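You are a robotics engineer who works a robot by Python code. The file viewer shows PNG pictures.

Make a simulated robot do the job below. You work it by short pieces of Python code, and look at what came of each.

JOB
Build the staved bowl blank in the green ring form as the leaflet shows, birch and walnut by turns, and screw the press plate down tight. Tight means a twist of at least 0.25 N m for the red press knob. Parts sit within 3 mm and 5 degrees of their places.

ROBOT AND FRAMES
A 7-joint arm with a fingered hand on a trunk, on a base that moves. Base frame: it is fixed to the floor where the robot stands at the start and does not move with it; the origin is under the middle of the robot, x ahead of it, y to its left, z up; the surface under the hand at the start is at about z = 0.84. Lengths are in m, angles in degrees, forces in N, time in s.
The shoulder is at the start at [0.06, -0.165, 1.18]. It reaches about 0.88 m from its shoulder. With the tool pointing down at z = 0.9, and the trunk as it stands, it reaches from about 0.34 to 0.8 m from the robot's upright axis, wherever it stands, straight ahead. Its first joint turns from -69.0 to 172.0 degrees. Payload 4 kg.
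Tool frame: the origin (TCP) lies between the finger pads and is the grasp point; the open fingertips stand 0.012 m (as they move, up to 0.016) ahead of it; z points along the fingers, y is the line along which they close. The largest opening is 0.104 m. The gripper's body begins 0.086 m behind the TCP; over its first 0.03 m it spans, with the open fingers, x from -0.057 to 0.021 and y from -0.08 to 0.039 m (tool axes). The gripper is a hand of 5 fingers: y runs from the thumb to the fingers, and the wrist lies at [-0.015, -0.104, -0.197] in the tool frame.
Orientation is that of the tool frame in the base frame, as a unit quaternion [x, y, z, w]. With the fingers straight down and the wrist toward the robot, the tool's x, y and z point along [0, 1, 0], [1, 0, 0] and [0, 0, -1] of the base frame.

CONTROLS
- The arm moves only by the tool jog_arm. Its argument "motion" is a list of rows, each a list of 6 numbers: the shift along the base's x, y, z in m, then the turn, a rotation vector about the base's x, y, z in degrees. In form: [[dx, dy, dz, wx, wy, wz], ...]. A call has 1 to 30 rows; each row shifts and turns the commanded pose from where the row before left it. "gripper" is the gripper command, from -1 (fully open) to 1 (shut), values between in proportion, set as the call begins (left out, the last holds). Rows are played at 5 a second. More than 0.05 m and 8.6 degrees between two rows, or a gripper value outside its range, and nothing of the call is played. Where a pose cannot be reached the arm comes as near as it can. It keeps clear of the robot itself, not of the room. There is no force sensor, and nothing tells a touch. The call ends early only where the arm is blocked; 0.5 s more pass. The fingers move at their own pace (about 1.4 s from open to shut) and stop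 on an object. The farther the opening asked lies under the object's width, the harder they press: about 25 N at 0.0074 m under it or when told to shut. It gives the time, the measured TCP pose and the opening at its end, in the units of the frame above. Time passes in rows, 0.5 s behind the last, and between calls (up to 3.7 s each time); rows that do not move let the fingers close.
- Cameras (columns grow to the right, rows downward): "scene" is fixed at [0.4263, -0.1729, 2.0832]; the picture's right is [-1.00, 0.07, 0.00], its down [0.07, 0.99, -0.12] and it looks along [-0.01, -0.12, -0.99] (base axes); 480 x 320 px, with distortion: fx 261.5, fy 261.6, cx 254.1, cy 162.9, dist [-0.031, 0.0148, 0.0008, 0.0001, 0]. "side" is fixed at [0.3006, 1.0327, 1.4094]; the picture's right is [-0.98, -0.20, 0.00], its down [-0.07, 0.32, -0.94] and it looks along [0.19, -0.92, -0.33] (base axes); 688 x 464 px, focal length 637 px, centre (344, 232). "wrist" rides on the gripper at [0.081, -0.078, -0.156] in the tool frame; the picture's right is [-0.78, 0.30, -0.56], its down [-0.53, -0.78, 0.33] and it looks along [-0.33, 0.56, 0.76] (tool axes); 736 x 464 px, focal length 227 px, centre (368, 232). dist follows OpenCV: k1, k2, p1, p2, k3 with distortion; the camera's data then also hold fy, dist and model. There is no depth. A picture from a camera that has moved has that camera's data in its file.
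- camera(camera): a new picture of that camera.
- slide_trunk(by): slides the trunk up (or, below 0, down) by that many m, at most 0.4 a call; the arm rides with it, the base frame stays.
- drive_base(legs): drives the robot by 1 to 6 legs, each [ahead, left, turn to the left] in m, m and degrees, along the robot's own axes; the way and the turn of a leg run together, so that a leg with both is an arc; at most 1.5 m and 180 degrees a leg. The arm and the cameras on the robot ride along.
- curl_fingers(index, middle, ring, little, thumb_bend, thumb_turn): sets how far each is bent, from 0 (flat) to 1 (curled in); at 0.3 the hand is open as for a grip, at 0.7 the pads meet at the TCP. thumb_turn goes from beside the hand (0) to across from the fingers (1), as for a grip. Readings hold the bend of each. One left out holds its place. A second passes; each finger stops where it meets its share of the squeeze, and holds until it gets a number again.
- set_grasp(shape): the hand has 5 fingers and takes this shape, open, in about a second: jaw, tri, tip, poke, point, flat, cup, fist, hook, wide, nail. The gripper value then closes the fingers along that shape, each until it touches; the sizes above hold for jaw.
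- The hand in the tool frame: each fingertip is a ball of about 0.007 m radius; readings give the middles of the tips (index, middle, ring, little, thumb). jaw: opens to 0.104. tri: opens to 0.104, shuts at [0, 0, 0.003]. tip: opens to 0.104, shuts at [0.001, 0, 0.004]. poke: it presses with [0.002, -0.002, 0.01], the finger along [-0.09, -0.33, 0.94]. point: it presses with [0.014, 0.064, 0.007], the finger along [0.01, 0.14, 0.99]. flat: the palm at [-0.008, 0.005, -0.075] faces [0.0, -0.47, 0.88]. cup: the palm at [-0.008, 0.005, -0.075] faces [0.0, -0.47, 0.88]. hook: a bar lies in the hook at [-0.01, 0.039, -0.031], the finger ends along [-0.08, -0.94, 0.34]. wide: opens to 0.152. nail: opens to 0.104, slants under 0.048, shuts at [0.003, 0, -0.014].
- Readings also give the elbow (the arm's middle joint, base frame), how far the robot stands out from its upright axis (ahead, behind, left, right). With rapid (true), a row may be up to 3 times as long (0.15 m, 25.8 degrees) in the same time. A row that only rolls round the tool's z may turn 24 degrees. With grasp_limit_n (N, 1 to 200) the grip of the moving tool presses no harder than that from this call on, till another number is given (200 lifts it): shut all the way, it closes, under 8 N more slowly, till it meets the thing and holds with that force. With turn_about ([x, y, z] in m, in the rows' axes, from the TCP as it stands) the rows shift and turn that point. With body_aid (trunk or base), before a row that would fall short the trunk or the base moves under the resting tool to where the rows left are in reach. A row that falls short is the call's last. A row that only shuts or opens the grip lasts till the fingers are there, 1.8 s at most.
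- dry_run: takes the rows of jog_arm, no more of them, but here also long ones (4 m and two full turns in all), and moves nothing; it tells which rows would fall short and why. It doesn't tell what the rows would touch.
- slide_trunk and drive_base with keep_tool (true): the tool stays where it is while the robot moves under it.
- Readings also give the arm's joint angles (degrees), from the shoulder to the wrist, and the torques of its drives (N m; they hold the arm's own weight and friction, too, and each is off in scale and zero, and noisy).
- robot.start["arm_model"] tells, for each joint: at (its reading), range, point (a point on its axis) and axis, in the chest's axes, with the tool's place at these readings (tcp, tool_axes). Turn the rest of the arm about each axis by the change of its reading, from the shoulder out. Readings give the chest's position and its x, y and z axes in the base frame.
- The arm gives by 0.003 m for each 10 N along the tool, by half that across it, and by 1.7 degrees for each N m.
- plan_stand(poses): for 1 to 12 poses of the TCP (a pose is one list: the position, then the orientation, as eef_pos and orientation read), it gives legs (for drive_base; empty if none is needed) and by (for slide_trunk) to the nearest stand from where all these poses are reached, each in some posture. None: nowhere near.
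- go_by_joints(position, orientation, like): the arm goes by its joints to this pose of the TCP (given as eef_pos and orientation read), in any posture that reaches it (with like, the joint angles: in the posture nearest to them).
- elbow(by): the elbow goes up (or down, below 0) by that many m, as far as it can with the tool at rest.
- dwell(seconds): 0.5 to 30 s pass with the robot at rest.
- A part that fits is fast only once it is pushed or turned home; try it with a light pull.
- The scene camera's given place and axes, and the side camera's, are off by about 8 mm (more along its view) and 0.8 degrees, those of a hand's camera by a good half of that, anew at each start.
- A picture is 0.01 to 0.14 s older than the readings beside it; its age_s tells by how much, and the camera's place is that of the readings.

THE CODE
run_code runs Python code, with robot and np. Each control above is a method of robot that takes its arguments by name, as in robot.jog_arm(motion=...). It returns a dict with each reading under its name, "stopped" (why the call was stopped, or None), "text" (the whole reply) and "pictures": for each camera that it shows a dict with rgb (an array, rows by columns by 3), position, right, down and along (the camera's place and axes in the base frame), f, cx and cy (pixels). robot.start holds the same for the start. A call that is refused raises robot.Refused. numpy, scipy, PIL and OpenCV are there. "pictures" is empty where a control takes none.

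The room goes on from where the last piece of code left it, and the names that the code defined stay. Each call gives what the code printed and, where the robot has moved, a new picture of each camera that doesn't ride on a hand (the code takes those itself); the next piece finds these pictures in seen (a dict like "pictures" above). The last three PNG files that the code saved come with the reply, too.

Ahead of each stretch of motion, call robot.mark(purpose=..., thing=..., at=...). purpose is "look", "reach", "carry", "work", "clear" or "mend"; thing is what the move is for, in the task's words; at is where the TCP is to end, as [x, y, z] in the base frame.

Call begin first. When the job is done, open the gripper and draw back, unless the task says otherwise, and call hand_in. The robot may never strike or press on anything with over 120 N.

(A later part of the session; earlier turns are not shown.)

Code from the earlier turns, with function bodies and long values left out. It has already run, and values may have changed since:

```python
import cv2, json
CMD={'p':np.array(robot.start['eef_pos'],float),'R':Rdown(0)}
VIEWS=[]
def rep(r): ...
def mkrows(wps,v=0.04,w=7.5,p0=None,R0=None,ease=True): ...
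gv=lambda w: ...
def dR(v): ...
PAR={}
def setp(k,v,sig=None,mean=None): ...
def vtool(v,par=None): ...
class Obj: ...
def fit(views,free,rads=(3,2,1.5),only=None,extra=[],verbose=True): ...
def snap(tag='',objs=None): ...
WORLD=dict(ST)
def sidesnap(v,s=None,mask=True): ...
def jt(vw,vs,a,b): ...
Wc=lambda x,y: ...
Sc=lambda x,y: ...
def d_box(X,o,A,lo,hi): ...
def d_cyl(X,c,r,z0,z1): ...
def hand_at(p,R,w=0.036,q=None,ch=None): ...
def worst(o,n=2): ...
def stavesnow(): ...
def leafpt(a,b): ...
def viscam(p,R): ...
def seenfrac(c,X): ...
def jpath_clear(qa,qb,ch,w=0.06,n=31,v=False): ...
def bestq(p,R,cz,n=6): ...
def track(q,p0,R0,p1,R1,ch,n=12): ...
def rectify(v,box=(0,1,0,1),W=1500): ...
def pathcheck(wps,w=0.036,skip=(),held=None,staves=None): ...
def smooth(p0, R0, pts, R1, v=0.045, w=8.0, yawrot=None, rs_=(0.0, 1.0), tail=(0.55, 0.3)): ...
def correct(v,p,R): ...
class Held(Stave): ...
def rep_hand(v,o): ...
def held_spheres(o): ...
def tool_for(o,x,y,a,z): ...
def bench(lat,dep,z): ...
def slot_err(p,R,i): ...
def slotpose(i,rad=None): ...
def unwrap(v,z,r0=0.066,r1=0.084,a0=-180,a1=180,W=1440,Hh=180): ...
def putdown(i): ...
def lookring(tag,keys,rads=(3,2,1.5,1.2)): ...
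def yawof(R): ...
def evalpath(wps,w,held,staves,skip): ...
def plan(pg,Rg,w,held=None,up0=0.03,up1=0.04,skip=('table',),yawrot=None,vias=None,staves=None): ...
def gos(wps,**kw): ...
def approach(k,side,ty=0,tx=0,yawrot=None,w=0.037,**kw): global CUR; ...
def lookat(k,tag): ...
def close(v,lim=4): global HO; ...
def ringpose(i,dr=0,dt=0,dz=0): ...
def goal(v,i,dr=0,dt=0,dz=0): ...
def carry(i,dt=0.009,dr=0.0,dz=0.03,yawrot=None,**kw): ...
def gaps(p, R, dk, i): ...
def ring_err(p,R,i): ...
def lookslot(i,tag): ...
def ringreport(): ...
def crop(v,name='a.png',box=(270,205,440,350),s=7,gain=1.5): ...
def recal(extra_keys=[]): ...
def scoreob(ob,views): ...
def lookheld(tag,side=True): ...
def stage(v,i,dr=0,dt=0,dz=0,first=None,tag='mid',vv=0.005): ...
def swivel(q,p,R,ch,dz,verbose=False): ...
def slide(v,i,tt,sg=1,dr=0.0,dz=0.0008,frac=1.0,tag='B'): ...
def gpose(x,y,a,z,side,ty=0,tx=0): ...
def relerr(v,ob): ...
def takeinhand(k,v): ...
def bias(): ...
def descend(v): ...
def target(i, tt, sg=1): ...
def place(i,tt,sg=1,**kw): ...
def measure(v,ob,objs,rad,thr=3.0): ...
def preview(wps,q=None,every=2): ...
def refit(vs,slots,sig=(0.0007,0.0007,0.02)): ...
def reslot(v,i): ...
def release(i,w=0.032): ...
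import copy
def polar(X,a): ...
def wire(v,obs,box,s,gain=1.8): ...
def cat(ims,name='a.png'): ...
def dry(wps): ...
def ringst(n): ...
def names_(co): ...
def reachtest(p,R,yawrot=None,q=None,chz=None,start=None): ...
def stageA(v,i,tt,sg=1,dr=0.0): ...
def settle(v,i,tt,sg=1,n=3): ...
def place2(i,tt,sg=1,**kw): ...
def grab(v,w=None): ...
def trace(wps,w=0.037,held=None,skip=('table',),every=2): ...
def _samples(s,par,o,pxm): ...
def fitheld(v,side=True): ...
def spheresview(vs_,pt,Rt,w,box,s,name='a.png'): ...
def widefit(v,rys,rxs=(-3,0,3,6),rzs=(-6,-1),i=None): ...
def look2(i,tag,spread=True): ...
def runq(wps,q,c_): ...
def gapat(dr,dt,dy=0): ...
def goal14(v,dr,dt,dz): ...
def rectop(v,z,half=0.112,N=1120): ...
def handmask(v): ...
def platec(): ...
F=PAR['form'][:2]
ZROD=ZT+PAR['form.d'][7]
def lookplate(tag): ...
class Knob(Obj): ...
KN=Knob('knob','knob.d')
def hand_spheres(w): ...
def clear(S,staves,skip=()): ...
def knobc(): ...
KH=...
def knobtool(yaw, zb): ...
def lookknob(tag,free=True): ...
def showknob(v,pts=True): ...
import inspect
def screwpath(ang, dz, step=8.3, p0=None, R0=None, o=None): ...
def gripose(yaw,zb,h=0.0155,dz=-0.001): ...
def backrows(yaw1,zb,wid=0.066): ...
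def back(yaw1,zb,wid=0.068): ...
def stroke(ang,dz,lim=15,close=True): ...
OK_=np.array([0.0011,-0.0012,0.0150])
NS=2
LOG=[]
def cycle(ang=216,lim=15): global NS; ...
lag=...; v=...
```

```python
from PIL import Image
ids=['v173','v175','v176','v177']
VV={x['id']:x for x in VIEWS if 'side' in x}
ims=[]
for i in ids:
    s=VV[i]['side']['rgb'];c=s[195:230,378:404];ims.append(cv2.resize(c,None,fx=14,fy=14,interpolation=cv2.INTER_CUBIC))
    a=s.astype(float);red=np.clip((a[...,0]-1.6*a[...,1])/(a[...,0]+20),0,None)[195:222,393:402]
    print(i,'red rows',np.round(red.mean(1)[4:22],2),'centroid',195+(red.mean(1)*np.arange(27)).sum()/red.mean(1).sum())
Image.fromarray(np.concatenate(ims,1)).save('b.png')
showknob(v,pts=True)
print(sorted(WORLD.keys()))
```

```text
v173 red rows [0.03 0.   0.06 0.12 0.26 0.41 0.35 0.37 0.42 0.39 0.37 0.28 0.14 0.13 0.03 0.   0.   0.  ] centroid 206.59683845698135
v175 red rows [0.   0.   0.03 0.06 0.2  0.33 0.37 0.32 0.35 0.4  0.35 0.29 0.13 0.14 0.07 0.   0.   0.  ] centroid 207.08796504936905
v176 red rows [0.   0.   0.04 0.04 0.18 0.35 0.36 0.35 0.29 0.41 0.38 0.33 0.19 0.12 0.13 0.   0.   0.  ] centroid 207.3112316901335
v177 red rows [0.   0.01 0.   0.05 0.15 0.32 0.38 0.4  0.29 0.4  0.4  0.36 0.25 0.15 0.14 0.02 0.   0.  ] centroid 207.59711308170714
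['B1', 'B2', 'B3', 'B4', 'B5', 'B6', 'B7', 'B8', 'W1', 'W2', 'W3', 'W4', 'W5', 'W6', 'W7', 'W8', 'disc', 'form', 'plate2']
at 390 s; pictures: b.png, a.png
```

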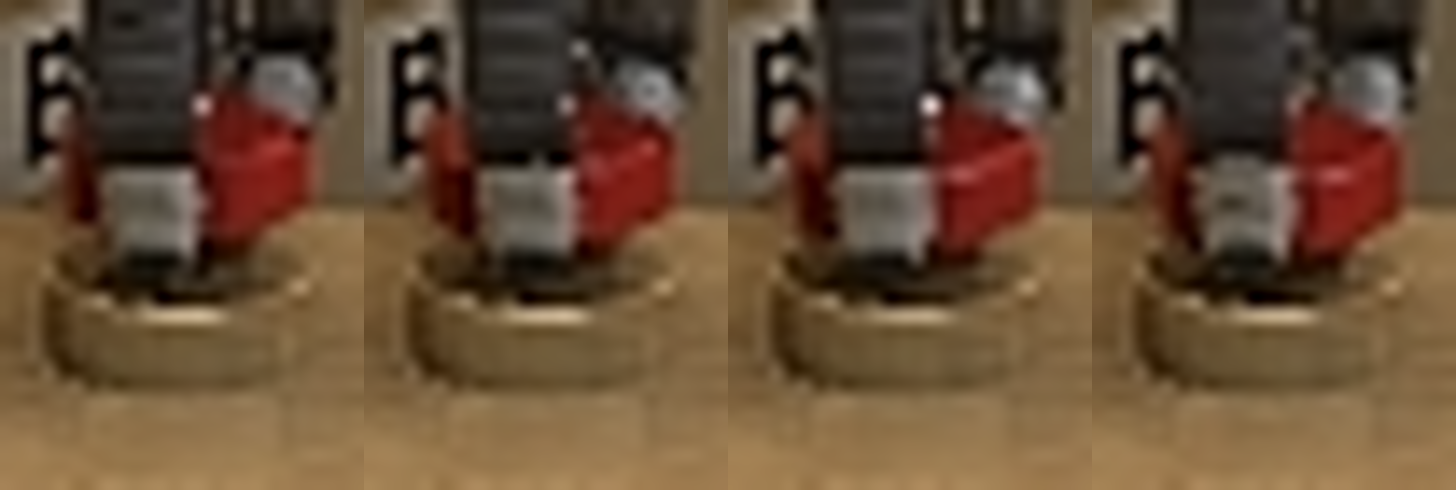

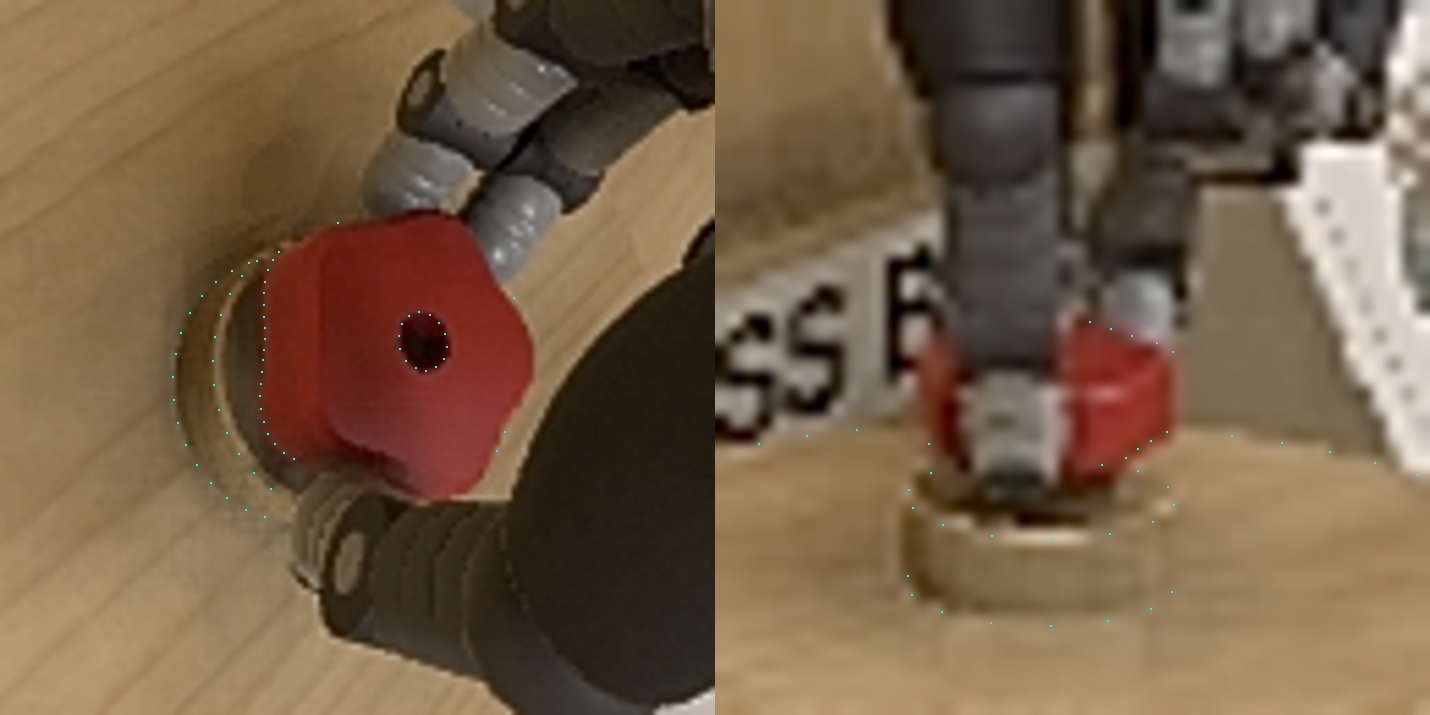

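```python
OK_=np.array([0.0011,-0.0016,0.0150])
def redz(s):
    a=s.astype(float);red=np.clip((a[...,0]-1.6*a[...,1])/(a[...,0]+20),0,None)[195:222,393:402];return 195+(red.mean(1)*np.arange(27)).sum()/red.mean(1).sum()
def cycle(lag0,yend=-94,lim=15):
    global NS
    zb=ZROD-0.01305-0.00077*NS
    y1=yawof(CMD['R'])+216+np.clip(lag0+1,-5,5)
    r=back(y1,zb)
    if r['stopped']: return None
    s0=robot.camera(camera='side')['pictures']['side']['rgb']
    ang=y1-yend
    r=stroke(ang,0.0003+0.00077*ang/216,lim)
    NS+=ang/216
    v=lookknob('knob stroke %.2f'%NS);v['side0']=s0;p,R=KH.frame(PAR,v);az=np.degrees(np.arctan2(R[1,0],R[0,0]));lag=(az-yawof(CMD['R'])+36)%72-36
    LOG.append((NS,(p[2]-ZROD)*1000,lag,r['joint torques']));print('LAG',round(lag,1),'redz %.2f'%redz(v['side']['rgb']),'\n')
    return v,lag,r
for i in range(2):
    v,lag,r=cycle(lag)
    if abs(lag)>5 or r['stopped'] or r['joint torques'][6]>0.2: break
showknob(v,pts=False)
```

```text
t 394.0 p [ 0.5004 -0.375   0.9786] err mm [ 0.5 -0.6  4.6] deg [ 0.43  0.14 -0.09] w 0.0691 q [84.0, 58.1, -92.5, 61.0, 122.0, -102.6, -122.5] chest 1.2458 stopped None
[15.5, 0.8, 4.91, -1.61, 0.41, -0.43, -0.03] [[0.009, 0.041, 0.0037], [-0.009, 0.0412, 0.0044], [-0.0257, -0.0068, -0.055], [-0.0366, -0.008, -0.0626], [0.0, -0.0411, 0.0028]]
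t 401.4 p [ 0.4989 -0.3779  0.9783] err mm [ 0.1 -0.1  5.4] deg [ 0.1  -0.35 -0.13] w 0.0328 q [84.5, 62.6, -93.8, 102.3, 58.4, -107.5, 132.0] chest 1.2415 stopped None
[14.79, 0.25, 7.27, -1.53, -1.32, -0.07, 0.14] [[0.0084, 0.0228, 0.0041], [-0.0089, 0.0218, 0.0036], [-0.0253, -0.004, -0.0647], [-0.037, -0.0058, -0.0698], [0.0002, -0.0275, 0.0028]]
v178 knob stroke 5.02 cam-tool vs cmd mm [1.9 0.1 5.6] deg [ 0.15 -0.34 -0.23] vs read [1.8 0.2 0.2]
in hand [ 1.6 -2.4 15.4] [-0.86 -0.02 -1.05] +- [0.38 0.41 0.42 1.19 1.17 1.56]
score [ 0.72 42.  ] [ 0.23 10.  ] underside - rod top [  1.1   0.5 -14. ] tilt [-0.15  0.64] lobe az -93.2 view sd [0.12 0.12 0.25]
LAG 0.8 redz 207.94 

t 405.6 p [ 0.5003 -0.3762  0.9783] err mm [ 0.3 -1.8  5.1] deg [0.37 0.35 0.04] w 0.0707 q [85.3, 58.8, -94.6, 61.5, 123.8, -100.9, -120.5] chest 1.2435 stopped None
[15.61, 1.03, 5.1, -1.49, 0.43, -0.44, -0.08] [[0.0088, 0.0406, 0.003], [-0.0094, 0.0411, 0.0039], [-0.025, -0.0064, -0.0553], [-0.0366, -0.0079, -0.0616], [-0.0004, -0.0427, 0.0029]]
t 412.8 p [ 0.4992 -0.379   0.9773] err mm [ 0.4 -1.2  5.2] deg [ 0.12  0.11 -0.59] w 0.0317 q [84.5, 62.5, -94.1, 101.9, 58.7, -107.6, 132.0] chest 1.2425 stopped None
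[15.68, 0.39, 7.95, -1.52, -1.46, -0.19, 0.14] [[0.0091, 0.0221, 0.0042], [-0.0093, 0.0207, 0.0043], [-0.025, -0.0046, -0.0646], [-0.0373, -0.0057, -0.0714], [-0.0015, -0.0291, 0.0034]]
v179 knob stroke 6.03 cam-tool vs cmd mm [ 0.6 -0.8  4.1] deg [ 0.24  0.11 -0.47] vs read [ 0.2  0.4 -1.1]
in hand [ 2.1 -3.2 15.6] [-1.8  -0.66 -0.96] +- [0.37 0.4  0.43 1.21 1.17 1.52]
score [ 0.69 46.  ] [ 0.27 11.  ] underside - rod top [  0.8   0.4 -14.3] tilt [1.02 1.44] lobe az -93.5 view sd [0.12 0.11 0.25]
LAG 0.5 redz 208.55
at 413 s; pictures: scene, side, a.png
```

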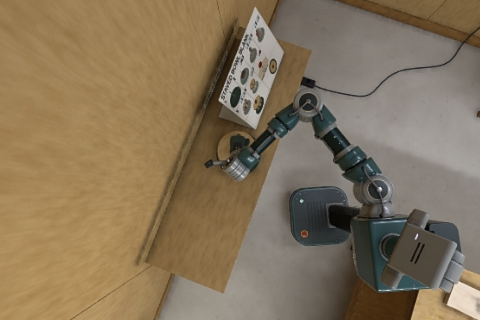

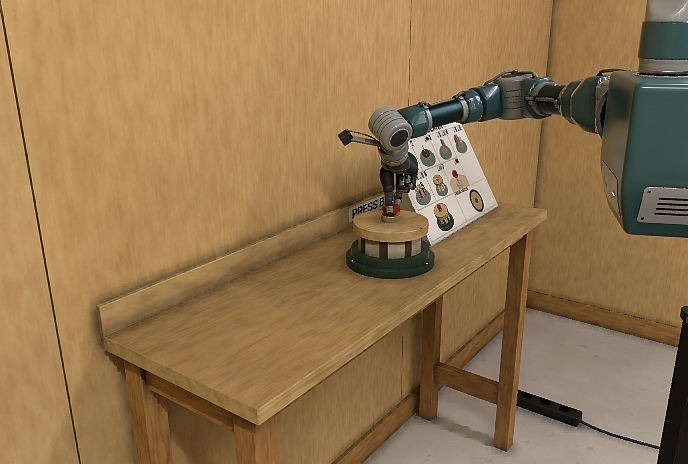

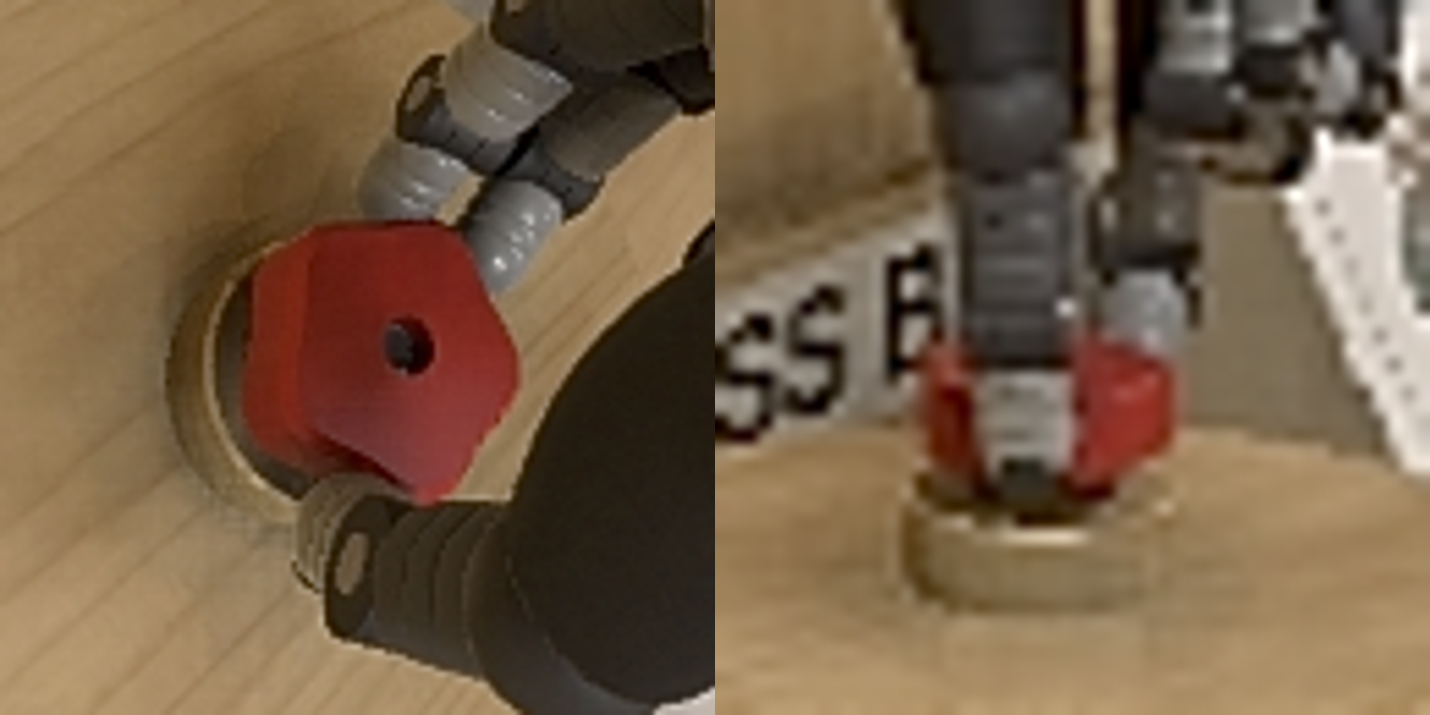

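```python
print({k:(x if not hasattr(x,'shape') or x.size<10 else x.shape) for k,x in KN.__dict__.items()})
print(PAR[KN.key]);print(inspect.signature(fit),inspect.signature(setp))
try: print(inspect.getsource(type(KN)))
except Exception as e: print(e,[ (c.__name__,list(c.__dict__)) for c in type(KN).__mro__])
print(PAR['knob.d'])
```

```text
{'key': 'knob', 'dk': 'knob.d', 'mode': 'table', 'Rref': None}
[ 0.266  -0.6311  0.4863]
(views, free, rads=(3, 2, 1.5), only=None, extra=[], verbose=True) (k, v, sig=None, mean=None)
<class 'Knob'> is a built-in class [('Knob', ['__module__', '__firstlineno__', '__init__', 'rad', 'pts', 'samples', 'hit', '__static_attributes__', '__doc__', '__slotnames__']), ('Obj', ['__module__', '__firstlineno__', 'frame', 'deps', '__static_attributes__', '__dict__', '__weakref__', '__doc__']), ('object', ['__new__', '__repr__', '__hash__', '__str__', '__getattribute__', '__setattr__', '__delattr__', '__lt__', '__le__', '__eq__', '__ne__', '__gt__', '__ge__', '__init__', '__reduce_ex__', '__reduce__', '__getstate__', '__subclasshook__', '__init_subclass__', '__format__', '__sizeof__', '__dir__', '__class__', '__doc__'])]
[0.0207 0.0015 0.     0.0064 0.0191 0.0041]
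at 413 s; pictures: none, as the robot has not moved
```

```python
pl=WORLD['plate2'];print(pl.mode,pl.key,PAR[pl.key],pl.Rref)
import dis
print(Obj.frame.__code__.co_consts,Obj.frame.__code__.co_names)
```

```text
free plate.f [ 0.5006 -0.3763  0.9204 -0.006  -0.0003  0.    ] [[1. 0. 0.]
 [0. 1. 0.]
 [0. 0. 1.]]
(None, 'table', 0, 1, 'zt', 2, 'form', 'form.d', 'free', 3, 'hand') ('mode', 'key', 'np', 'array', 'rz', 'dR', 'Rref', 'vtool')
at 413 s; pictures: none, as the robot has not moved
```

```python
KW=copy.copy(KN);KW.mode='free';KW.key='knob.w';KW.Rref=np.eye(3)
def axisfit(v,z0,az0,verbose=True):
    KW.Rref=dR(np.array([0,0,np.radians(az0)]))
    setp('knob.w',np.r_[F,z0,0,0,0],[0.0003,0.0003,0.004,0.004,0.004,0.2])
    objs=list(WORLD.values())+[KW];v['objs']=objs;v['side']['objs']=objs
    fit([v],[v['id']],rads=(2,1.5),only=list(WORLD.values()),verbose=False)
    fit([v],['knob.w'],rads=(3,2,1.5),only=[KW],verbose=False)
    fit([v,v['side']],[v['id'],'knob.w'],rads=(2,1.5,1.2),verbose=False)
    p,R=KW.frame(PAR,v);pt,Rt=vtool(v);az=np.degrees(np.arctan2(R[1,0],R[0,0]))
    if verbose: print(v['id'],'knob-rodtop',np.round((p-[*F,ZROD])*1000,1),'az %.1f'%az,'in hand',np.round(Rt.T@(p-pt)*1000,1),'tool yaw %.1f'%yawof(Rt),'tool-cmd',np.round((pt-v['cmd'][0])*1000,1),'score',np.round(scoreob(KW,[v]),2),np.round(scoreob(KW,[v['side']]),2))
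    return p,az
VV={x['id']:x for x in VIEWS if 'side' in x}
for i,z,a in [('v171',-13,120),('v172',-13.5,12),('v173',-14,-96),('v174',-14,120),('v175',-14.8,-95),('v176',-15.6,-95),('v177',-16.4,-90),('v178',-17.2,-93),('v179',-18,-93)]:
    axisfit(VV[i],ZROD+z/1000,a)
showknob(VV['v179'],pts=True)
```

```text
v171 knob-rodtop [ -0.   -0.  -11.9] az 120.0 in hand [ 1.2 -1.3 13.1] tool yaw 121.6 tool-cmd [0.8 0.9 2.4] score [ 0.85 35.  ] [0.84 5.  ]
v172 knob-rodtop [  0.1   0.1 -13.1] az 11.5 in hand [ 1.3 -1.  14. ] tool yaw 13.8 tool-cmd [ 1.2 -0.3  2.4] score [ 0.81 40.  ] [ 0.87 15.  ]
v173 knob-rodtop [  0.   -0.1 -13.7] az -97.0 in hand [ 1.2 -1.  14.3] tool yaw -94.1 tool-cmd [ 0.8 -0.5  2.4] score [ 0.7 39. ] [ 0.79 10.  ]
v174 knob-rodtop [  0.2   0.1 -13.8] az 118.5 in hand [ 1.3 -0.4 15.2] tool yaw 121.6 tool-cmd [1.4 0.1 0.9] score [ 0.8 79. ] [0.53 9.  ]
v175 knob-rodtop [ -0.1   0.1 -14.2] az -95.1 in hand [ 1.2 -1.7 14.3] tool yaw -93.9 tool-cmd [ 0.2 -0.7  1.4] score [ 0.7 41. ] [ 0.8 11. ]
v176 knob-rodtop [  0.1  -0.  -15.1] az -95.5 in hand [ 1.6 -2.2 15. ] tool yaw -93.9 tool-cmd [ 0.2 -0.8  1.2] score [ 0.74 43.  ] [ 0.87 10.  ]
v177 knob-rodtop [ -0.    0.1 -15.5] az -89.8 in hand [ 0.3 -2.3 16.1] tool yaw -94.2 tool-cmd [ 1.4 -0.9  2.7] score [ 0.73 39.  ] [ 0.81 11.  ]
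v178 knob-rodtop [  0.1  -0.1 -16.4] az -94.6 in hand [ 0.6 -1.7 18.1] tool yaw -94.2 tool-cmd [ 1.1 -0.1  4.4] score [ 0.69 45.  ] [ 0.79 14.  ]
v179 knob-rodtop [ -0.   -0.1 -17.5] az -95.6 in hand [ 1.2 -2.7 19. ] tool yaw -94.5 tool-cmd [ 0.5 -1.1  5. ] score [ 0.72 55.  ] [ 0.77 12.  ]
at 413 s; pictures: a.png
```

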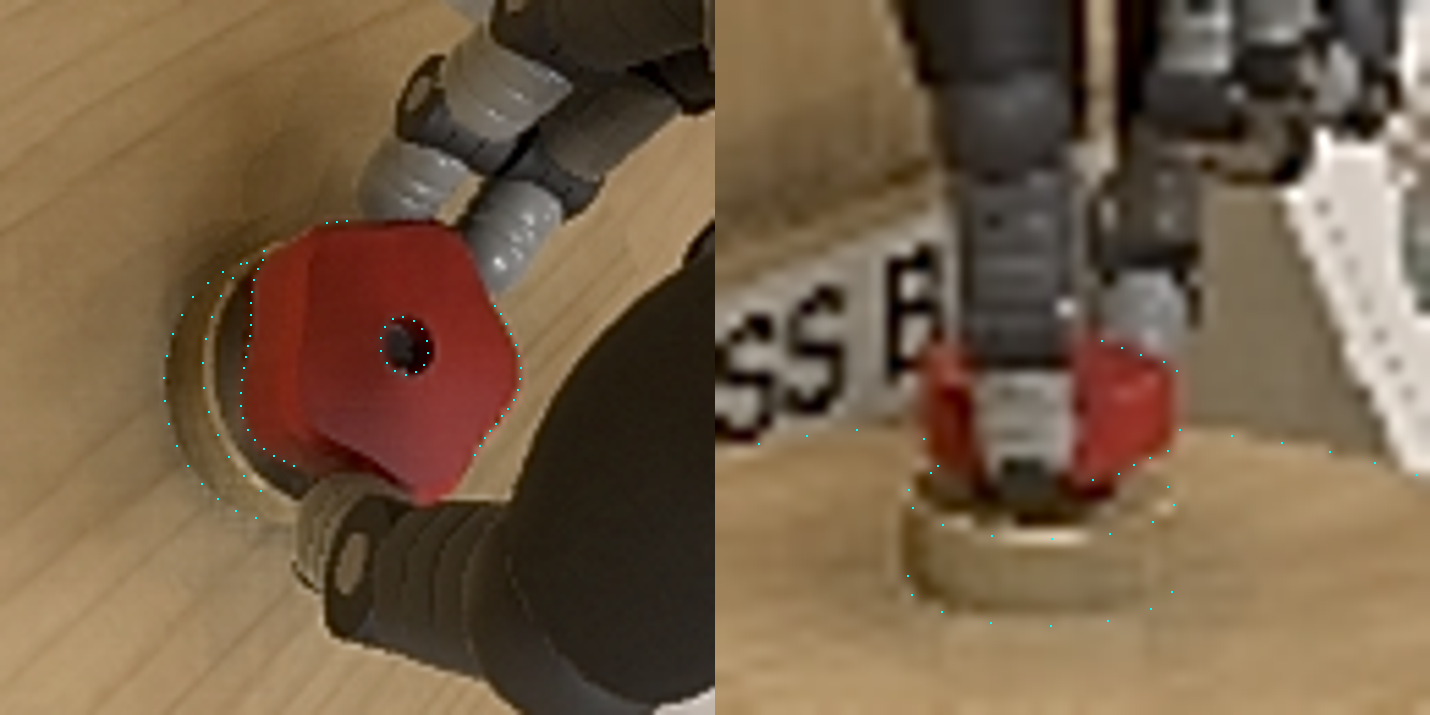

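```python
CMD['p']=CMD['p']+[0,0,0.0042]
def qrows(rows):
    a=np.array(rows,float);c=np.round(np.cumsum(a[:,:3],0),4);a[:,:3]=np.diff(np.r_[np.zeros((1,3)),c],axis=0);return [list(map(float,np.r_[np.round(x[:3],4),x[3:]])) for x in a]
def stroke(ang,dz,lim=15,close=True,step=8.3):
    w=screwpath(-ang,dz,step=step,o=OK_);rows_,p,R=mkrows(w,0.04,8.5);rows_=qrows(rows_)
    if close: rows_=[[0.]*6]+rows_
    t=robot.dry_run(motion=rows_)['text'];assert t.startswith('every row'),t
    robot.mark(purpose='work',thing='red press knob',at=list(map(float,np.round(p,4))))
    r=robot.jog_arm(motion=rows_,gripper=1,grasp_limit_n=lim)
    if r['stopped']: print(r['text'])
    CMD['p']=p;CMD['R']=R;rep(r);print(r['joint torques'],r['fingertips'][:2],r['fingertips'][4]);return r
def lookaxis(tag,z0,az0):
    v=snap(tag,list(WORLD.values())+[KW]);v['side']=sidesnap(v);p,az=axisfit(v,z0,az0);lag=(az-yawof(CMD['R'])+36)%72-36;print('LAG %.1f'%lag,'redz %.2f'%redz(v['side']['rgb']));return v,p[2],az,lag
ZK=ZROD-0.0176
r=back(122,ZK)
v,z,az,lag=lookaxis('open 7',ZK,120.5);showknob(v,pts=True)
am=robot.start['arm_model'];print(am)
```

```text
t 417.7 p [ 0.5004 -0.3761  0.9733] err mm [ 0.3 -1.7  0.8] deg [ 0.11  0.03 -0.31] w 0.0694 q [85.8, 59.5, -96.3, 62.4, 124.8, -98.6, -119.2] chest 1.2428 stopped None
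[14.7, 1.47, 5.23, -1.16, 0.44, -0.32, -0.1] [[0.0083, 0.0408, 0.0041], [-0.0087, 0.0414, 0.0041], [-0.025, -0.0067, -0.0558], [-0.0354, -0.0075, -0.0622], [-0.0002, -0.0415, 0.0038]]
v180 open 7 cam-tool vs cmd mm [ 1.6 -1.5 -1.8] deg [ 0.1   0.05 -0.28] vs read [ 1.2  0.2 -2.6]
v180 knob-rodtop [  0.2  -0.  -17.7] az 120.0 in hand [ 0.6 -1.  14.8] tool yaw 121.7 tool-cmd [ 0.8 -0.7  0.3] score [ 0.79 75.  ] [0.69 9.  ]
LAG -2.0 redz 206.12
{'at': [82.2, 56.59, -36.17, 117.27, -105.25, 112.26, -133.63], 'range': [[-66.0, 170.0], [-23.0, 147.0], [-147.0, 147.0], [2.0, 144.0], [-164.0, 164.0], [-115.0, 115.0], [-172.0, 172.0]], 'point': [[0.0575, -0.0913, 0.0003], [0.0575, -0.1613, 0.0005], [0.1131, -0.2464, -0.0067], [0.2549, -0.4386, -0.0089], [0.2988, -0.3815, 0.0666], [0.3596, -0.2349, 0.2155], [0.3929, -0.2351, 0.1716]], 'axis': [[0.0, -1.0, 0.0032], [-0.1337, -0.0031, -0.991], [0.5457, -0.835, -0.071], [-0.5889, -0.4424, 0.6764], [0.2798, 0.6735, 0.6841], [-0.5766, 0.6877, -0.4412], [0.6044, -0.0043, -0.7966]], 'slides': [False, False, False, False, False, False, False], 'tcp': [0.4647, -0.221, 0.0185], 'tool_axes': [[0.0001, 1.0, -0.0054], [1.0, -0.0001, 0.0033], [0.0033, -0.0054, -1.0]]}
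at 418 s; pictures: scene, side, a.png
```

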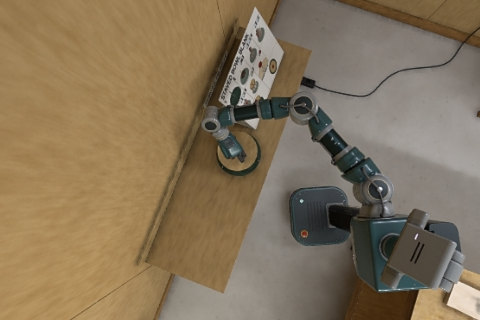

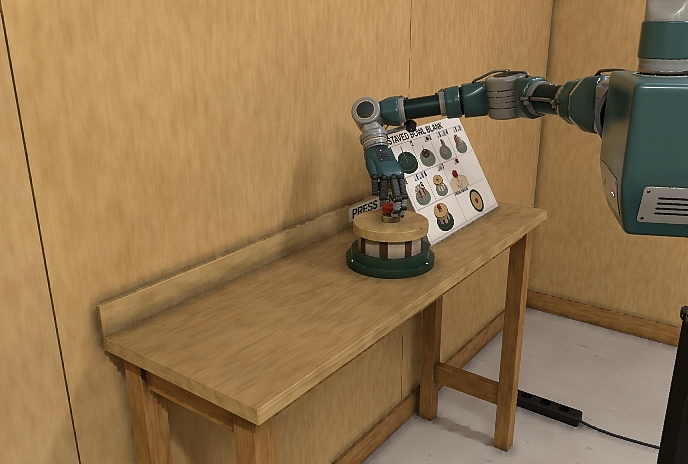

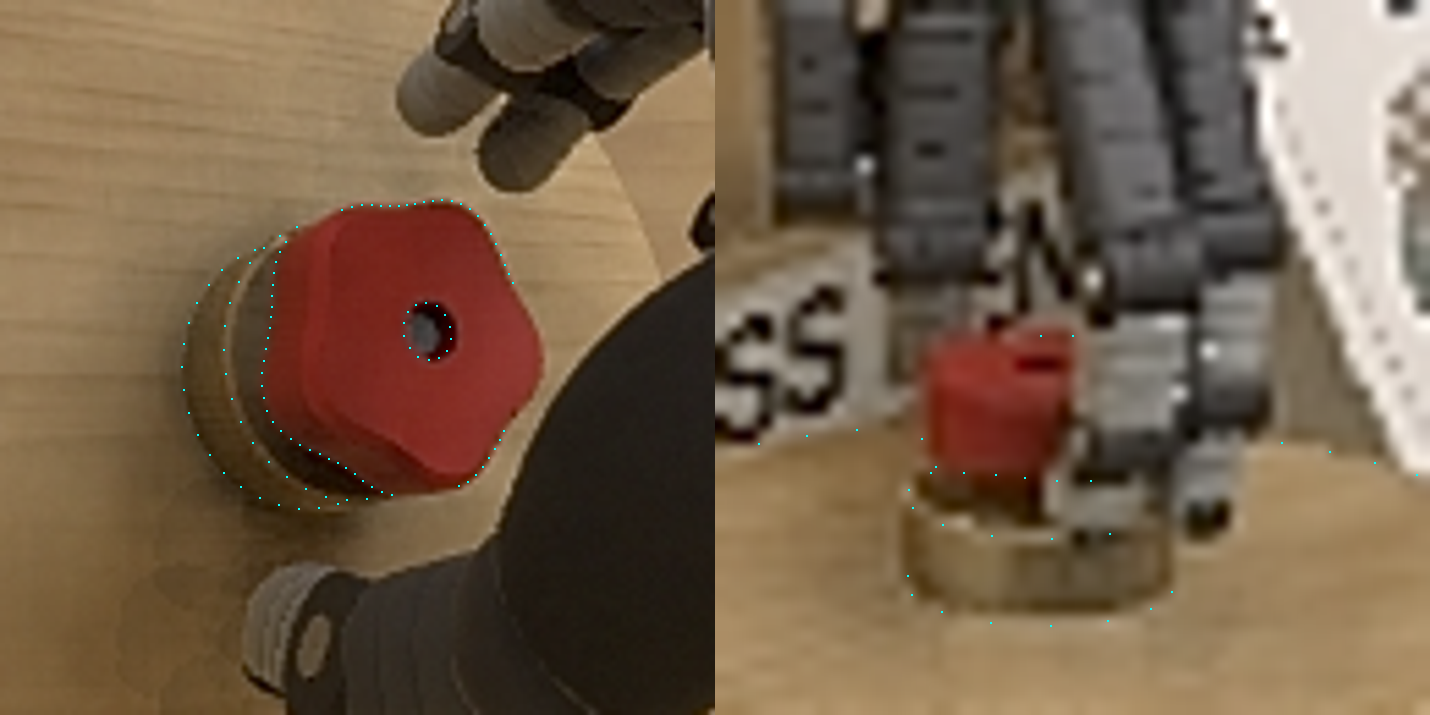

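```python
OK_=np.array([0.0010,-0.0012,0.0150])
r=stroke(108,0.0004,15);ZK-=0.0004
v,z,az,lag=lookaxis('stroke 7a',ZK,12);showknob(v,pts=False)
ims=[cv2.resize(x['side']['rgb'][198:226,378:404],None,fx=26,fy=26,interpolation=cv2.INTER_CUBIC) for x in (VV['v172'],v)]
Image.fromarray(np.clip(np.concatenate(ims,1)*1.6,0,255).astype(np.uint8)).save('b.png')
```

```text
t 422.2 p [ 0.5012 -0.3757  0.9744] err mm [-0.1  0.9  2.3] deg [ 0.59 -0.17 -0.35] w 0.0345 q [83.8, 86.4, -96.2, 106.2, 80.4, -41.3, 9.7] chest 1.2448 stopped None
[9.69, 4.23, 7.73, -2.72, -0.92, 0.64, -0.26] [[0.0098, 0.022, 0.0043], [-0.0091, 0.0234, 0.0045]] [-0.0002, -0.0272, 0.003]
v181 stroke 7a cam-tool vs cmd mm [0.4 1.9 0.9] deg [ 0.58 -0.03 -0.27] vs read [ 0.4  1.  -1.5]
v181 knob-rodtop [ -0.    0.  -17.5] az 20.0 in hand [-0.5 -1.7 13.9] tool yaw 13.7 tool-cmd [ 0.9  1.2 -0.1] score [ 0.86 33.  ] [ 0.78 14.  ]
LAG 6.0 redz 208.77
at 422 s; pictures: scene, side, a.png, b.png
```

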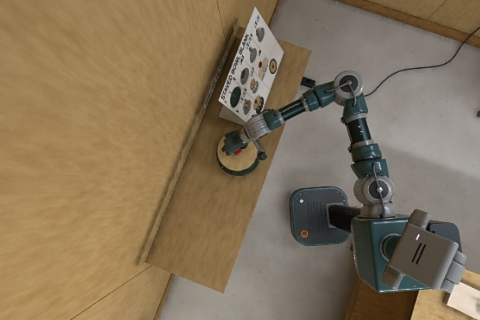

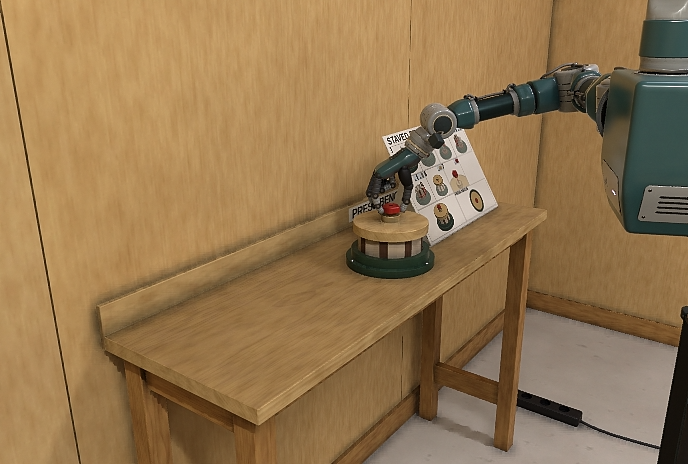

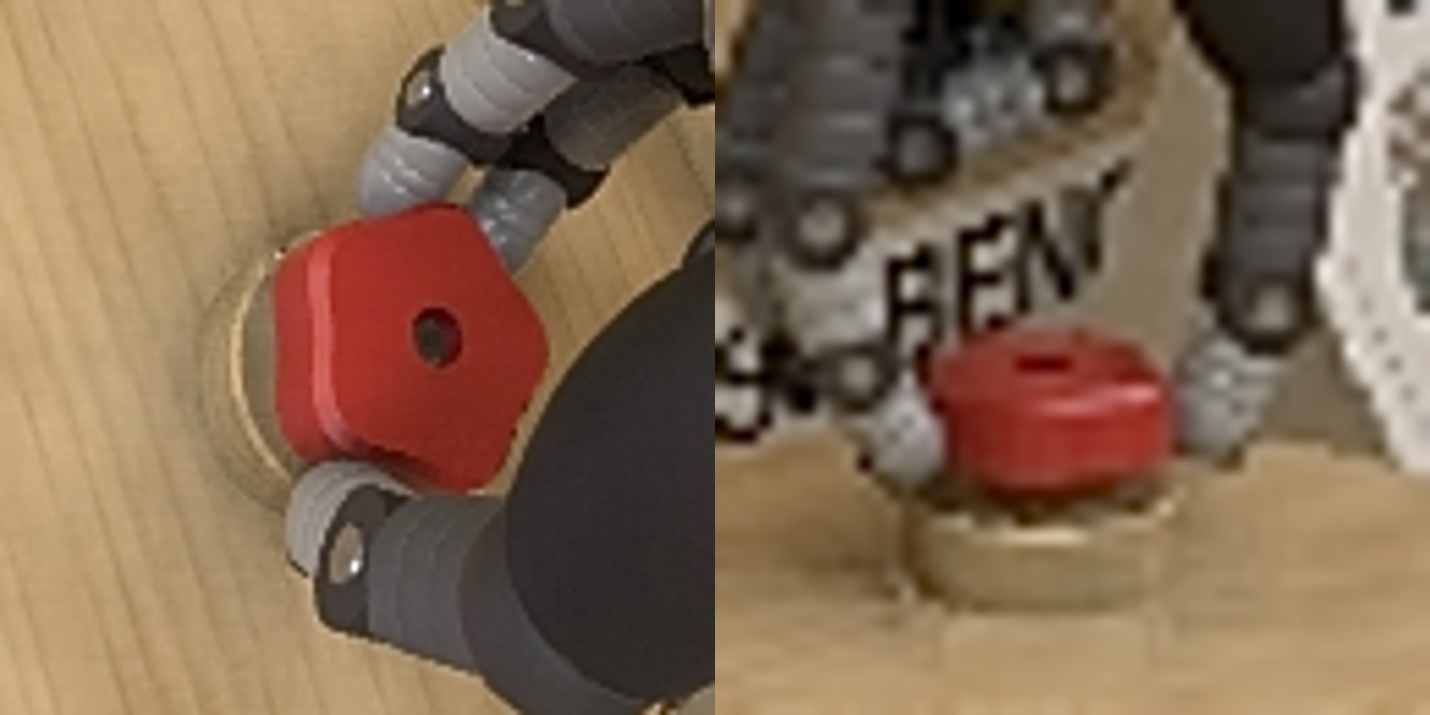

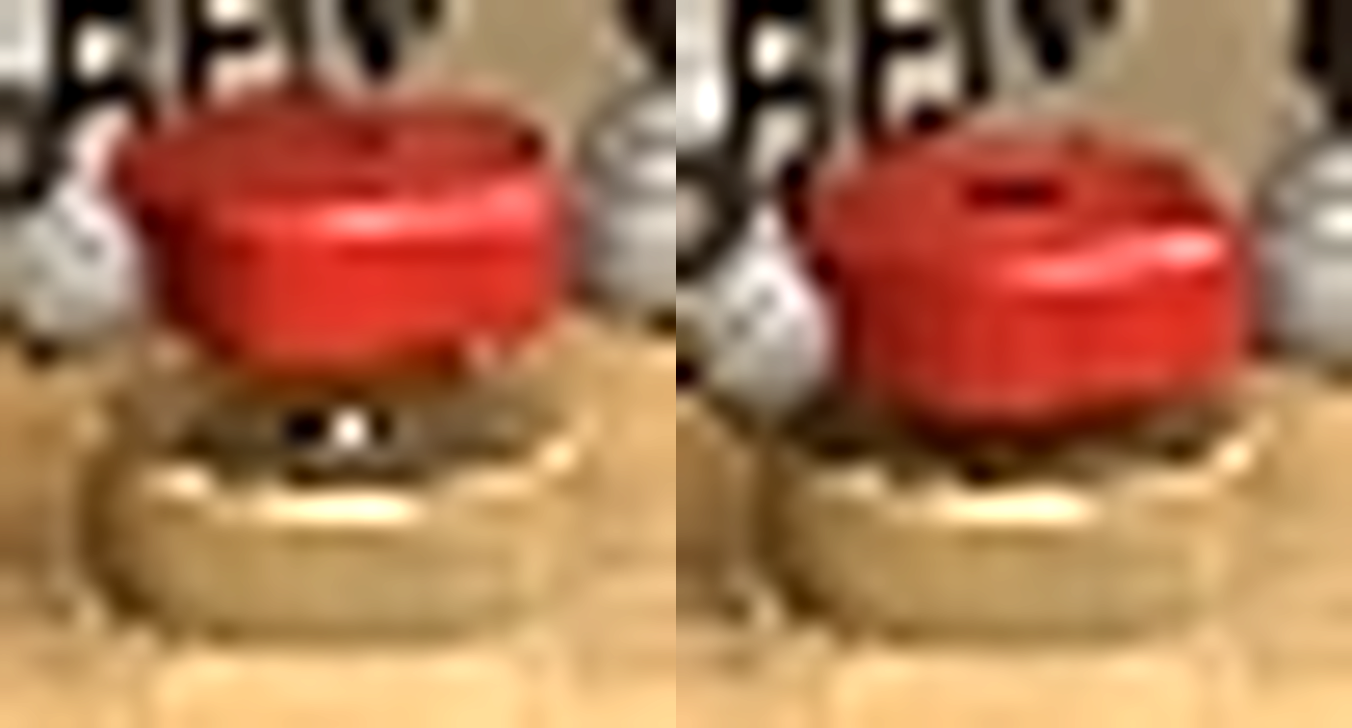

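```python
def chain(q):
    P=[np.array(x) for x in am['point']];A=[np.array(x)/np.linalg.norm(x) for x in am['axis']];tcp=np.array(am['tcp']);T=np.array(am['tool_axes']).T
    Rs=[];R=np.eye(3);t=np.zeros(3);Po=[];Ao=[];Fr=[]
    for i in range(7):
        p=R@P[i]+t;a=R@A[i];D=dR(a*np.radians(q[i]-am['at'][i]));R=D@R;t=D@(t-p)+p;Po.append(p);Ao.append(a);Fr.append((R.copy(),t.copy()))
    return np.array(Po),np.array(Ao),R@tcp+t,R@T,Fr
def jac(q,o=(0.001,-0.001,0.004)):
    Po,Ao,tcp,T,_=chain(q);x=tcp+T@np.array(o);return np.array([np.r_[np.cross(a,x-p),a] for p,a in zip(Po,Ao)]).T
def gravreg(q):
    Po,Ao,tcp,T,Fr=chain(q);P=[np.array(x) for x in am['point']];cols=[];g=np.array([0,0,9.81])
    for i in range(7):
        R,t=Fr[i]
        col=np.zeros((7,4))
        for j in range(i+1):
            col[j,0]=Ao[j]@np.cross(Po[i]-Po[j],g)
            for k in range(3): col[j,1+k]=Ao[j]@np.cross(R[:,k],g)
        cols.append(col)
    return np.concatenate(cols+[np.eye(7)],1)
free=[([83.1,59.5,-88.4,61.7,122.2,-102.9,-117.1],[14.74,1.71,5.48,-0.84,0.57,-0.33,-0.06],1),
([82.5,59.6,-88.4,62.0,122.1,-102.3,-117.3],[14.67,2.15,5.37,-0.73,0.63,-0.5,-0.05],1),
([84.3,59.3,-92.2,61.9,123.0,-100.7,-117.9],[14.76,0.82,5.22,-1.42,0.51,-0.34,-0.1],1),
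([84.7,59.7,-93.0,62.6,123.5,-100.2,-118.3],[15.39,1.33,5.16,-1.17,0.44,-0.44,-0.05],1),
([85.8,59.5,-96.3,62.4,124.8,-98.6,-119.2],[14.7,1.47,5.23,-1.16,0.44,-0.32,-0.1],1),
([84.5,62.4,-93.7,102.2,58.3,-108.1,132.0],[14.52,1.37,6.84,-1.45,-1.14,-0.67,0.03],0.3),
([83.3,62.5,-92.8,102.2,57.8,-108.0,131.6],[14.18,1.1,6.79,-1.38,-1.12,-0.51,0.0],0.3),
([84.5,62.6,-93.8,102.3,58.4,-107.5,132.0],[14.79,0.25,7.27,-1.53,-1.32,-0.07,0.14],0.3)]
q172=[76.7,86.8,-88.1,106.8,79.8,-42.0,9.7];t172=np.array([8.31,2.0,5.9,0.14,-0.01,0.8,0.05])
qn=r['joint angles'];tn=np.array(r['joint torques'])
m0=np.zeros(35);m0[0:28:4]=[1.5,1.5,1.3,1.2,0.8,0.6,0.9]
P=[np.array(x) for x in am['point']]+[np.array(am['tcp'])]
for i in range(7): m0[4*i+1:4*i+4]=m0[4*i]*(P[i+1]-P[i])*0.45
s0=np.r_[np.tile([0.7,0.05,0.05,0.05],7),[0.5,0.5,0.3,0.3,0.1,0.1,0.06]];sj=np.array([0.4,0.4,0.25,0.25,0.1,0.1,0.04])
A=np.concatenate([gravreg(q)*w/sj[:,None] for q,t,w in free]+[np.diag(1/s0)]);b=np.concatenate([np.array(t)*w/sj for q,t,w in free]+[m0/s0])
mg=np.linalg.lstsq(A,b,rcond=None)[0]
def wrench(q,t,base=None):
    d=np.array(t)-(gravreg(q)@mg if base is None else base);J=jac(q);sw=np.array([30,30,30,0.15,0.15,2])
    A=np.r_[J.T/sj[:,None],np.diag(1/sw)];w=np.linalg.lstsq(A,np.r_[d/sj,np.zeros(6)],rcond=None)[0];C=np.linalg.inv(A.T@A)
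    return np.round(d,2),np.round(w,2),np.round(np.sqrt(np.diag(C)),2)
for q,t,w in free: print(wrench(q,t)[:2])
print('v172',wrench(q172,t172));print('now',wrench(qn,tn))
print('now vs 172',wrench(qn,tn,t172+gravreg(qn)@mg-gravreg(q172)@mg))
```

```text
(array([-0.13, -0.01,  0.14, -0.03,  0.04,  0.04,  0.  ]), array([ 0.11,  0.07, -0.01,  0.02, -0.01, -0.02]))
(array([-0.16,  0.29,  0.02,  0.08,  0.1 , -0.13,  0.01]), array([-0.75,  0.09,  0.25,  0.05, -0.03, -0.02]))
(array([-0.15, -0.6 , -0.08, -0.4 ,  0.01,  0.04, -0.04]), array([ 0.7 , -0.11, -0.46,  0.05,  0.08,  0.04]))
(array([ 0.57,  0.01, -0.18, -0.11, -0.07, -0.06,  0.01]), array([ 0.05, -0.37,  0.48, -0.03,  0.03,  0.03]))
(array([-0.13,  0.42, -0.05,  0.08, -0.06,  0.07, -0.04]), array([-0.07, -0.25, -0.36,  0.02, -0.06,  0.  ]))
(array([ 0.25,  0.17,  0.24, -0.69,  0.04, -0.11,  0.09]), array([ 0.54, -0.53,  0.46,  0.1 ,  0.13, -0.19]))
(array([-0.05, -0.36,  0.2 , -0.67,  0.06,  0.05,  0.06]), array([ 1.18, -0.17, -0.31,  0.07,  0.16, -0.16]))
(array([ 0.55, -0.96,  0.66, -0.77, -0.14,  0.48,  0.2 ]), array([ 3.32,  0.39, -0.43,  0.07,  0.15, -0.24]))
v172 (array([-0.75, -1.58, -1.92,  0.85,  0.61, -0.07,  0.11]), array([ 0.47,  2.61, -3.94,  0.12,  0.02,  0.03]), array([0.87, 0.51, 0.73, 0.13, 0.13, 0.1 ]))
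now (array([ 0.53,  2.55, -0.05, -1.95, -0.32, -0.23, -0.2 ]), array([-1.05, -4.6 ,  1.16,  0.25, -0.03,  0.18]), array([0.88, 0.51, 0.75, 0.13, 0.13, 0.1 ]))
now vs 172 (array([ 1.29,  4.13,  1.87, -2.8 , -0.92, -0.15, -0.31]), array([-1.72, -7.3 ,  5.26,  0.14, -0.08,  0.16]), array([0.88, 0.51, 0.75, 0.13, 0.13, 0.1 ]))
at 422 s; pictures: none, as the robot has not moved
```

```python
HIST=[(yawof(CMD['R']),az,qn,tn)]
def tighten(ang,lim=25,step=4,dz=0.0001):
    global ZK,az,v,r
    r=stroke(ang,dz,lim,close=False,step=step);a0=az
    v=snap('tight',list(WORLD.values())+[KW]);v['side']=sidesnap(v)
    best=None
    for g in (a0,a0-ang*0.5,a0-ang):
        p,a=axisfit(v,ZK,g,verbose=False);s=scoreob(KW,[v])
        if best is None or s[0]*s[1]>best[0]: best=(s[0]*s[1],a)
    p,az=axisfit(v,ZK,best[1]);print('knob turned %.1f of %.1f'%(a0-az,ang),'lag %.1f'%((az-yawof(CMD['R'])+36)%72-36))
    print(wrench(r['joint angles'],r['joint torques']));HIST.append((yawof(CMD['R']),az,r['joint angles'],np.array(r['joint torques'])));showknob(v,pts=True)
ZK=ZROD-0.0178
tighten(20)
```

```text
t 423.6 p [ 0.5014 -0.3756  0.9746] err mm [0.4 1.4 2.6] deg [ 0.49 -0.03 -0.16] w 0.0301 q [82.6, 85.5, -95.1, 112.0, 59.0, -49.2, 45.2] chest 1.2449 stopped None
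[9.51, 3.41, 7.69, -2.46, -1.35, 0.09, -0.14] [[0.0083, 0.022, 0.004], [-0.0091, 0.0234, 0.0045]] [-0.0002, -0.0272, 0.003]
v182 tight cam-tool vs cmd mm [2.9 1.  0.3] deg [ 0.35 -0.02 -0.13] vs read [ 2.4 -0.4 -2.3]
v182 knob-rodtop [ -0.    0.1 -17.2] az 2.2 in hand [-1.  -1.7 13.8] tool yaw -6.1 tool-cmd [1.5 1.6 0.2] score [ 0.82 31.  ] [ 0.83 15.  ]
knob turned 17.8 of 20.0 lag 8.2
(array([ 0.12,  1.46, -0.11, -1.78, -0.33, -0.53, -0.08]), array([ 0.09, -3.49, -0.02,  0.08,  0.09, -0.02]), array([0.9 , 0.52, 0.77, 0.12, 0.13, 0.09]))
at 424 s; pictures: scene, side, a.png
```

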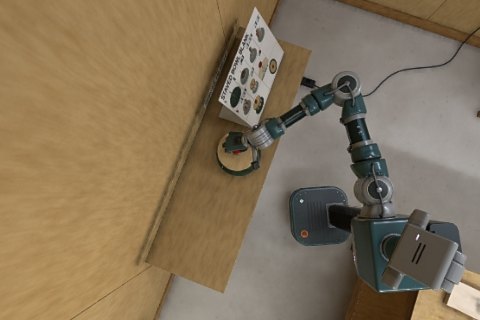

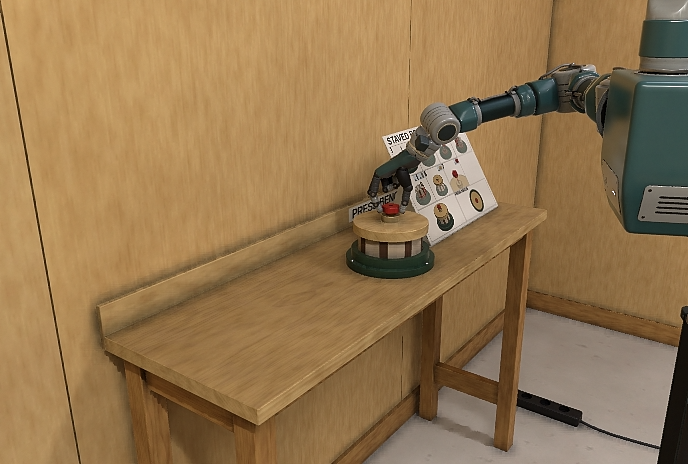

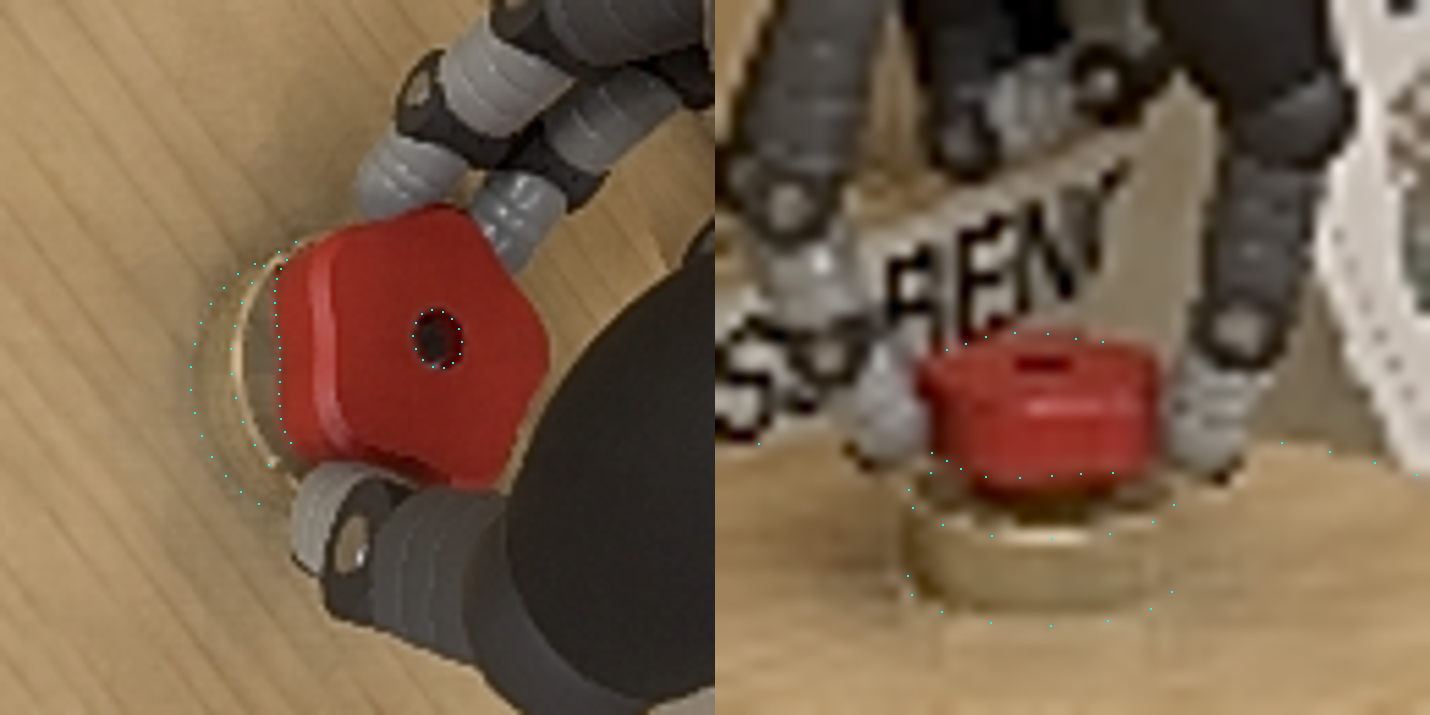

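```python
tighten(40,step=6.7,dz=0.0001)
```

```text
t 425.3 p [ 0.5027 -0.3755  0.9723] err mm [2.7 2.  0.4] deg [ 0.17 -0.42  0.16] w 0.0295 q [87.5, 76.6, -99.9, 115.0, 46.1, -77.9, 92.9] chest 1.2437 stopped None
[10.54, 3.5, 5.74, -1.98, -0.74, -1.54, -0.14] [[0.0095, 0.0213, 0.0037], [-0.0091, 0.0234, 0.0045]] [-0.0029, -0.027, 0.0022]
v183 tight cam-tool vs cmd mm [ 2.8  1.2 -0.2] deg [ 0.23 -0.28  0.19] vs read [ 0.1 -0.8 -0.7]
v183 knob-rodtop [  0.1   0.1 -17.5] az -32.2 in hand [-2.3 -1.7 14.3] tool yaw -45.8 tool-cmd [3.5 1.7 0.5] score [ 0.82 31.  ] [0.67 8.  ]
knob turned 34.4 of 40.0 lag 13.8
(array([-0.74,  2.89, -1.65, -1.25,  0.66, -1.52, -0.08]), array([-5.6 , -3.5 ,  0.52,  0.17,  0.17, -0.25]), array([0.8 , 0.55, 0.72, 0.12, 0.13, 0.09]))
at 425 s; pictures: scene, side, a.png
```

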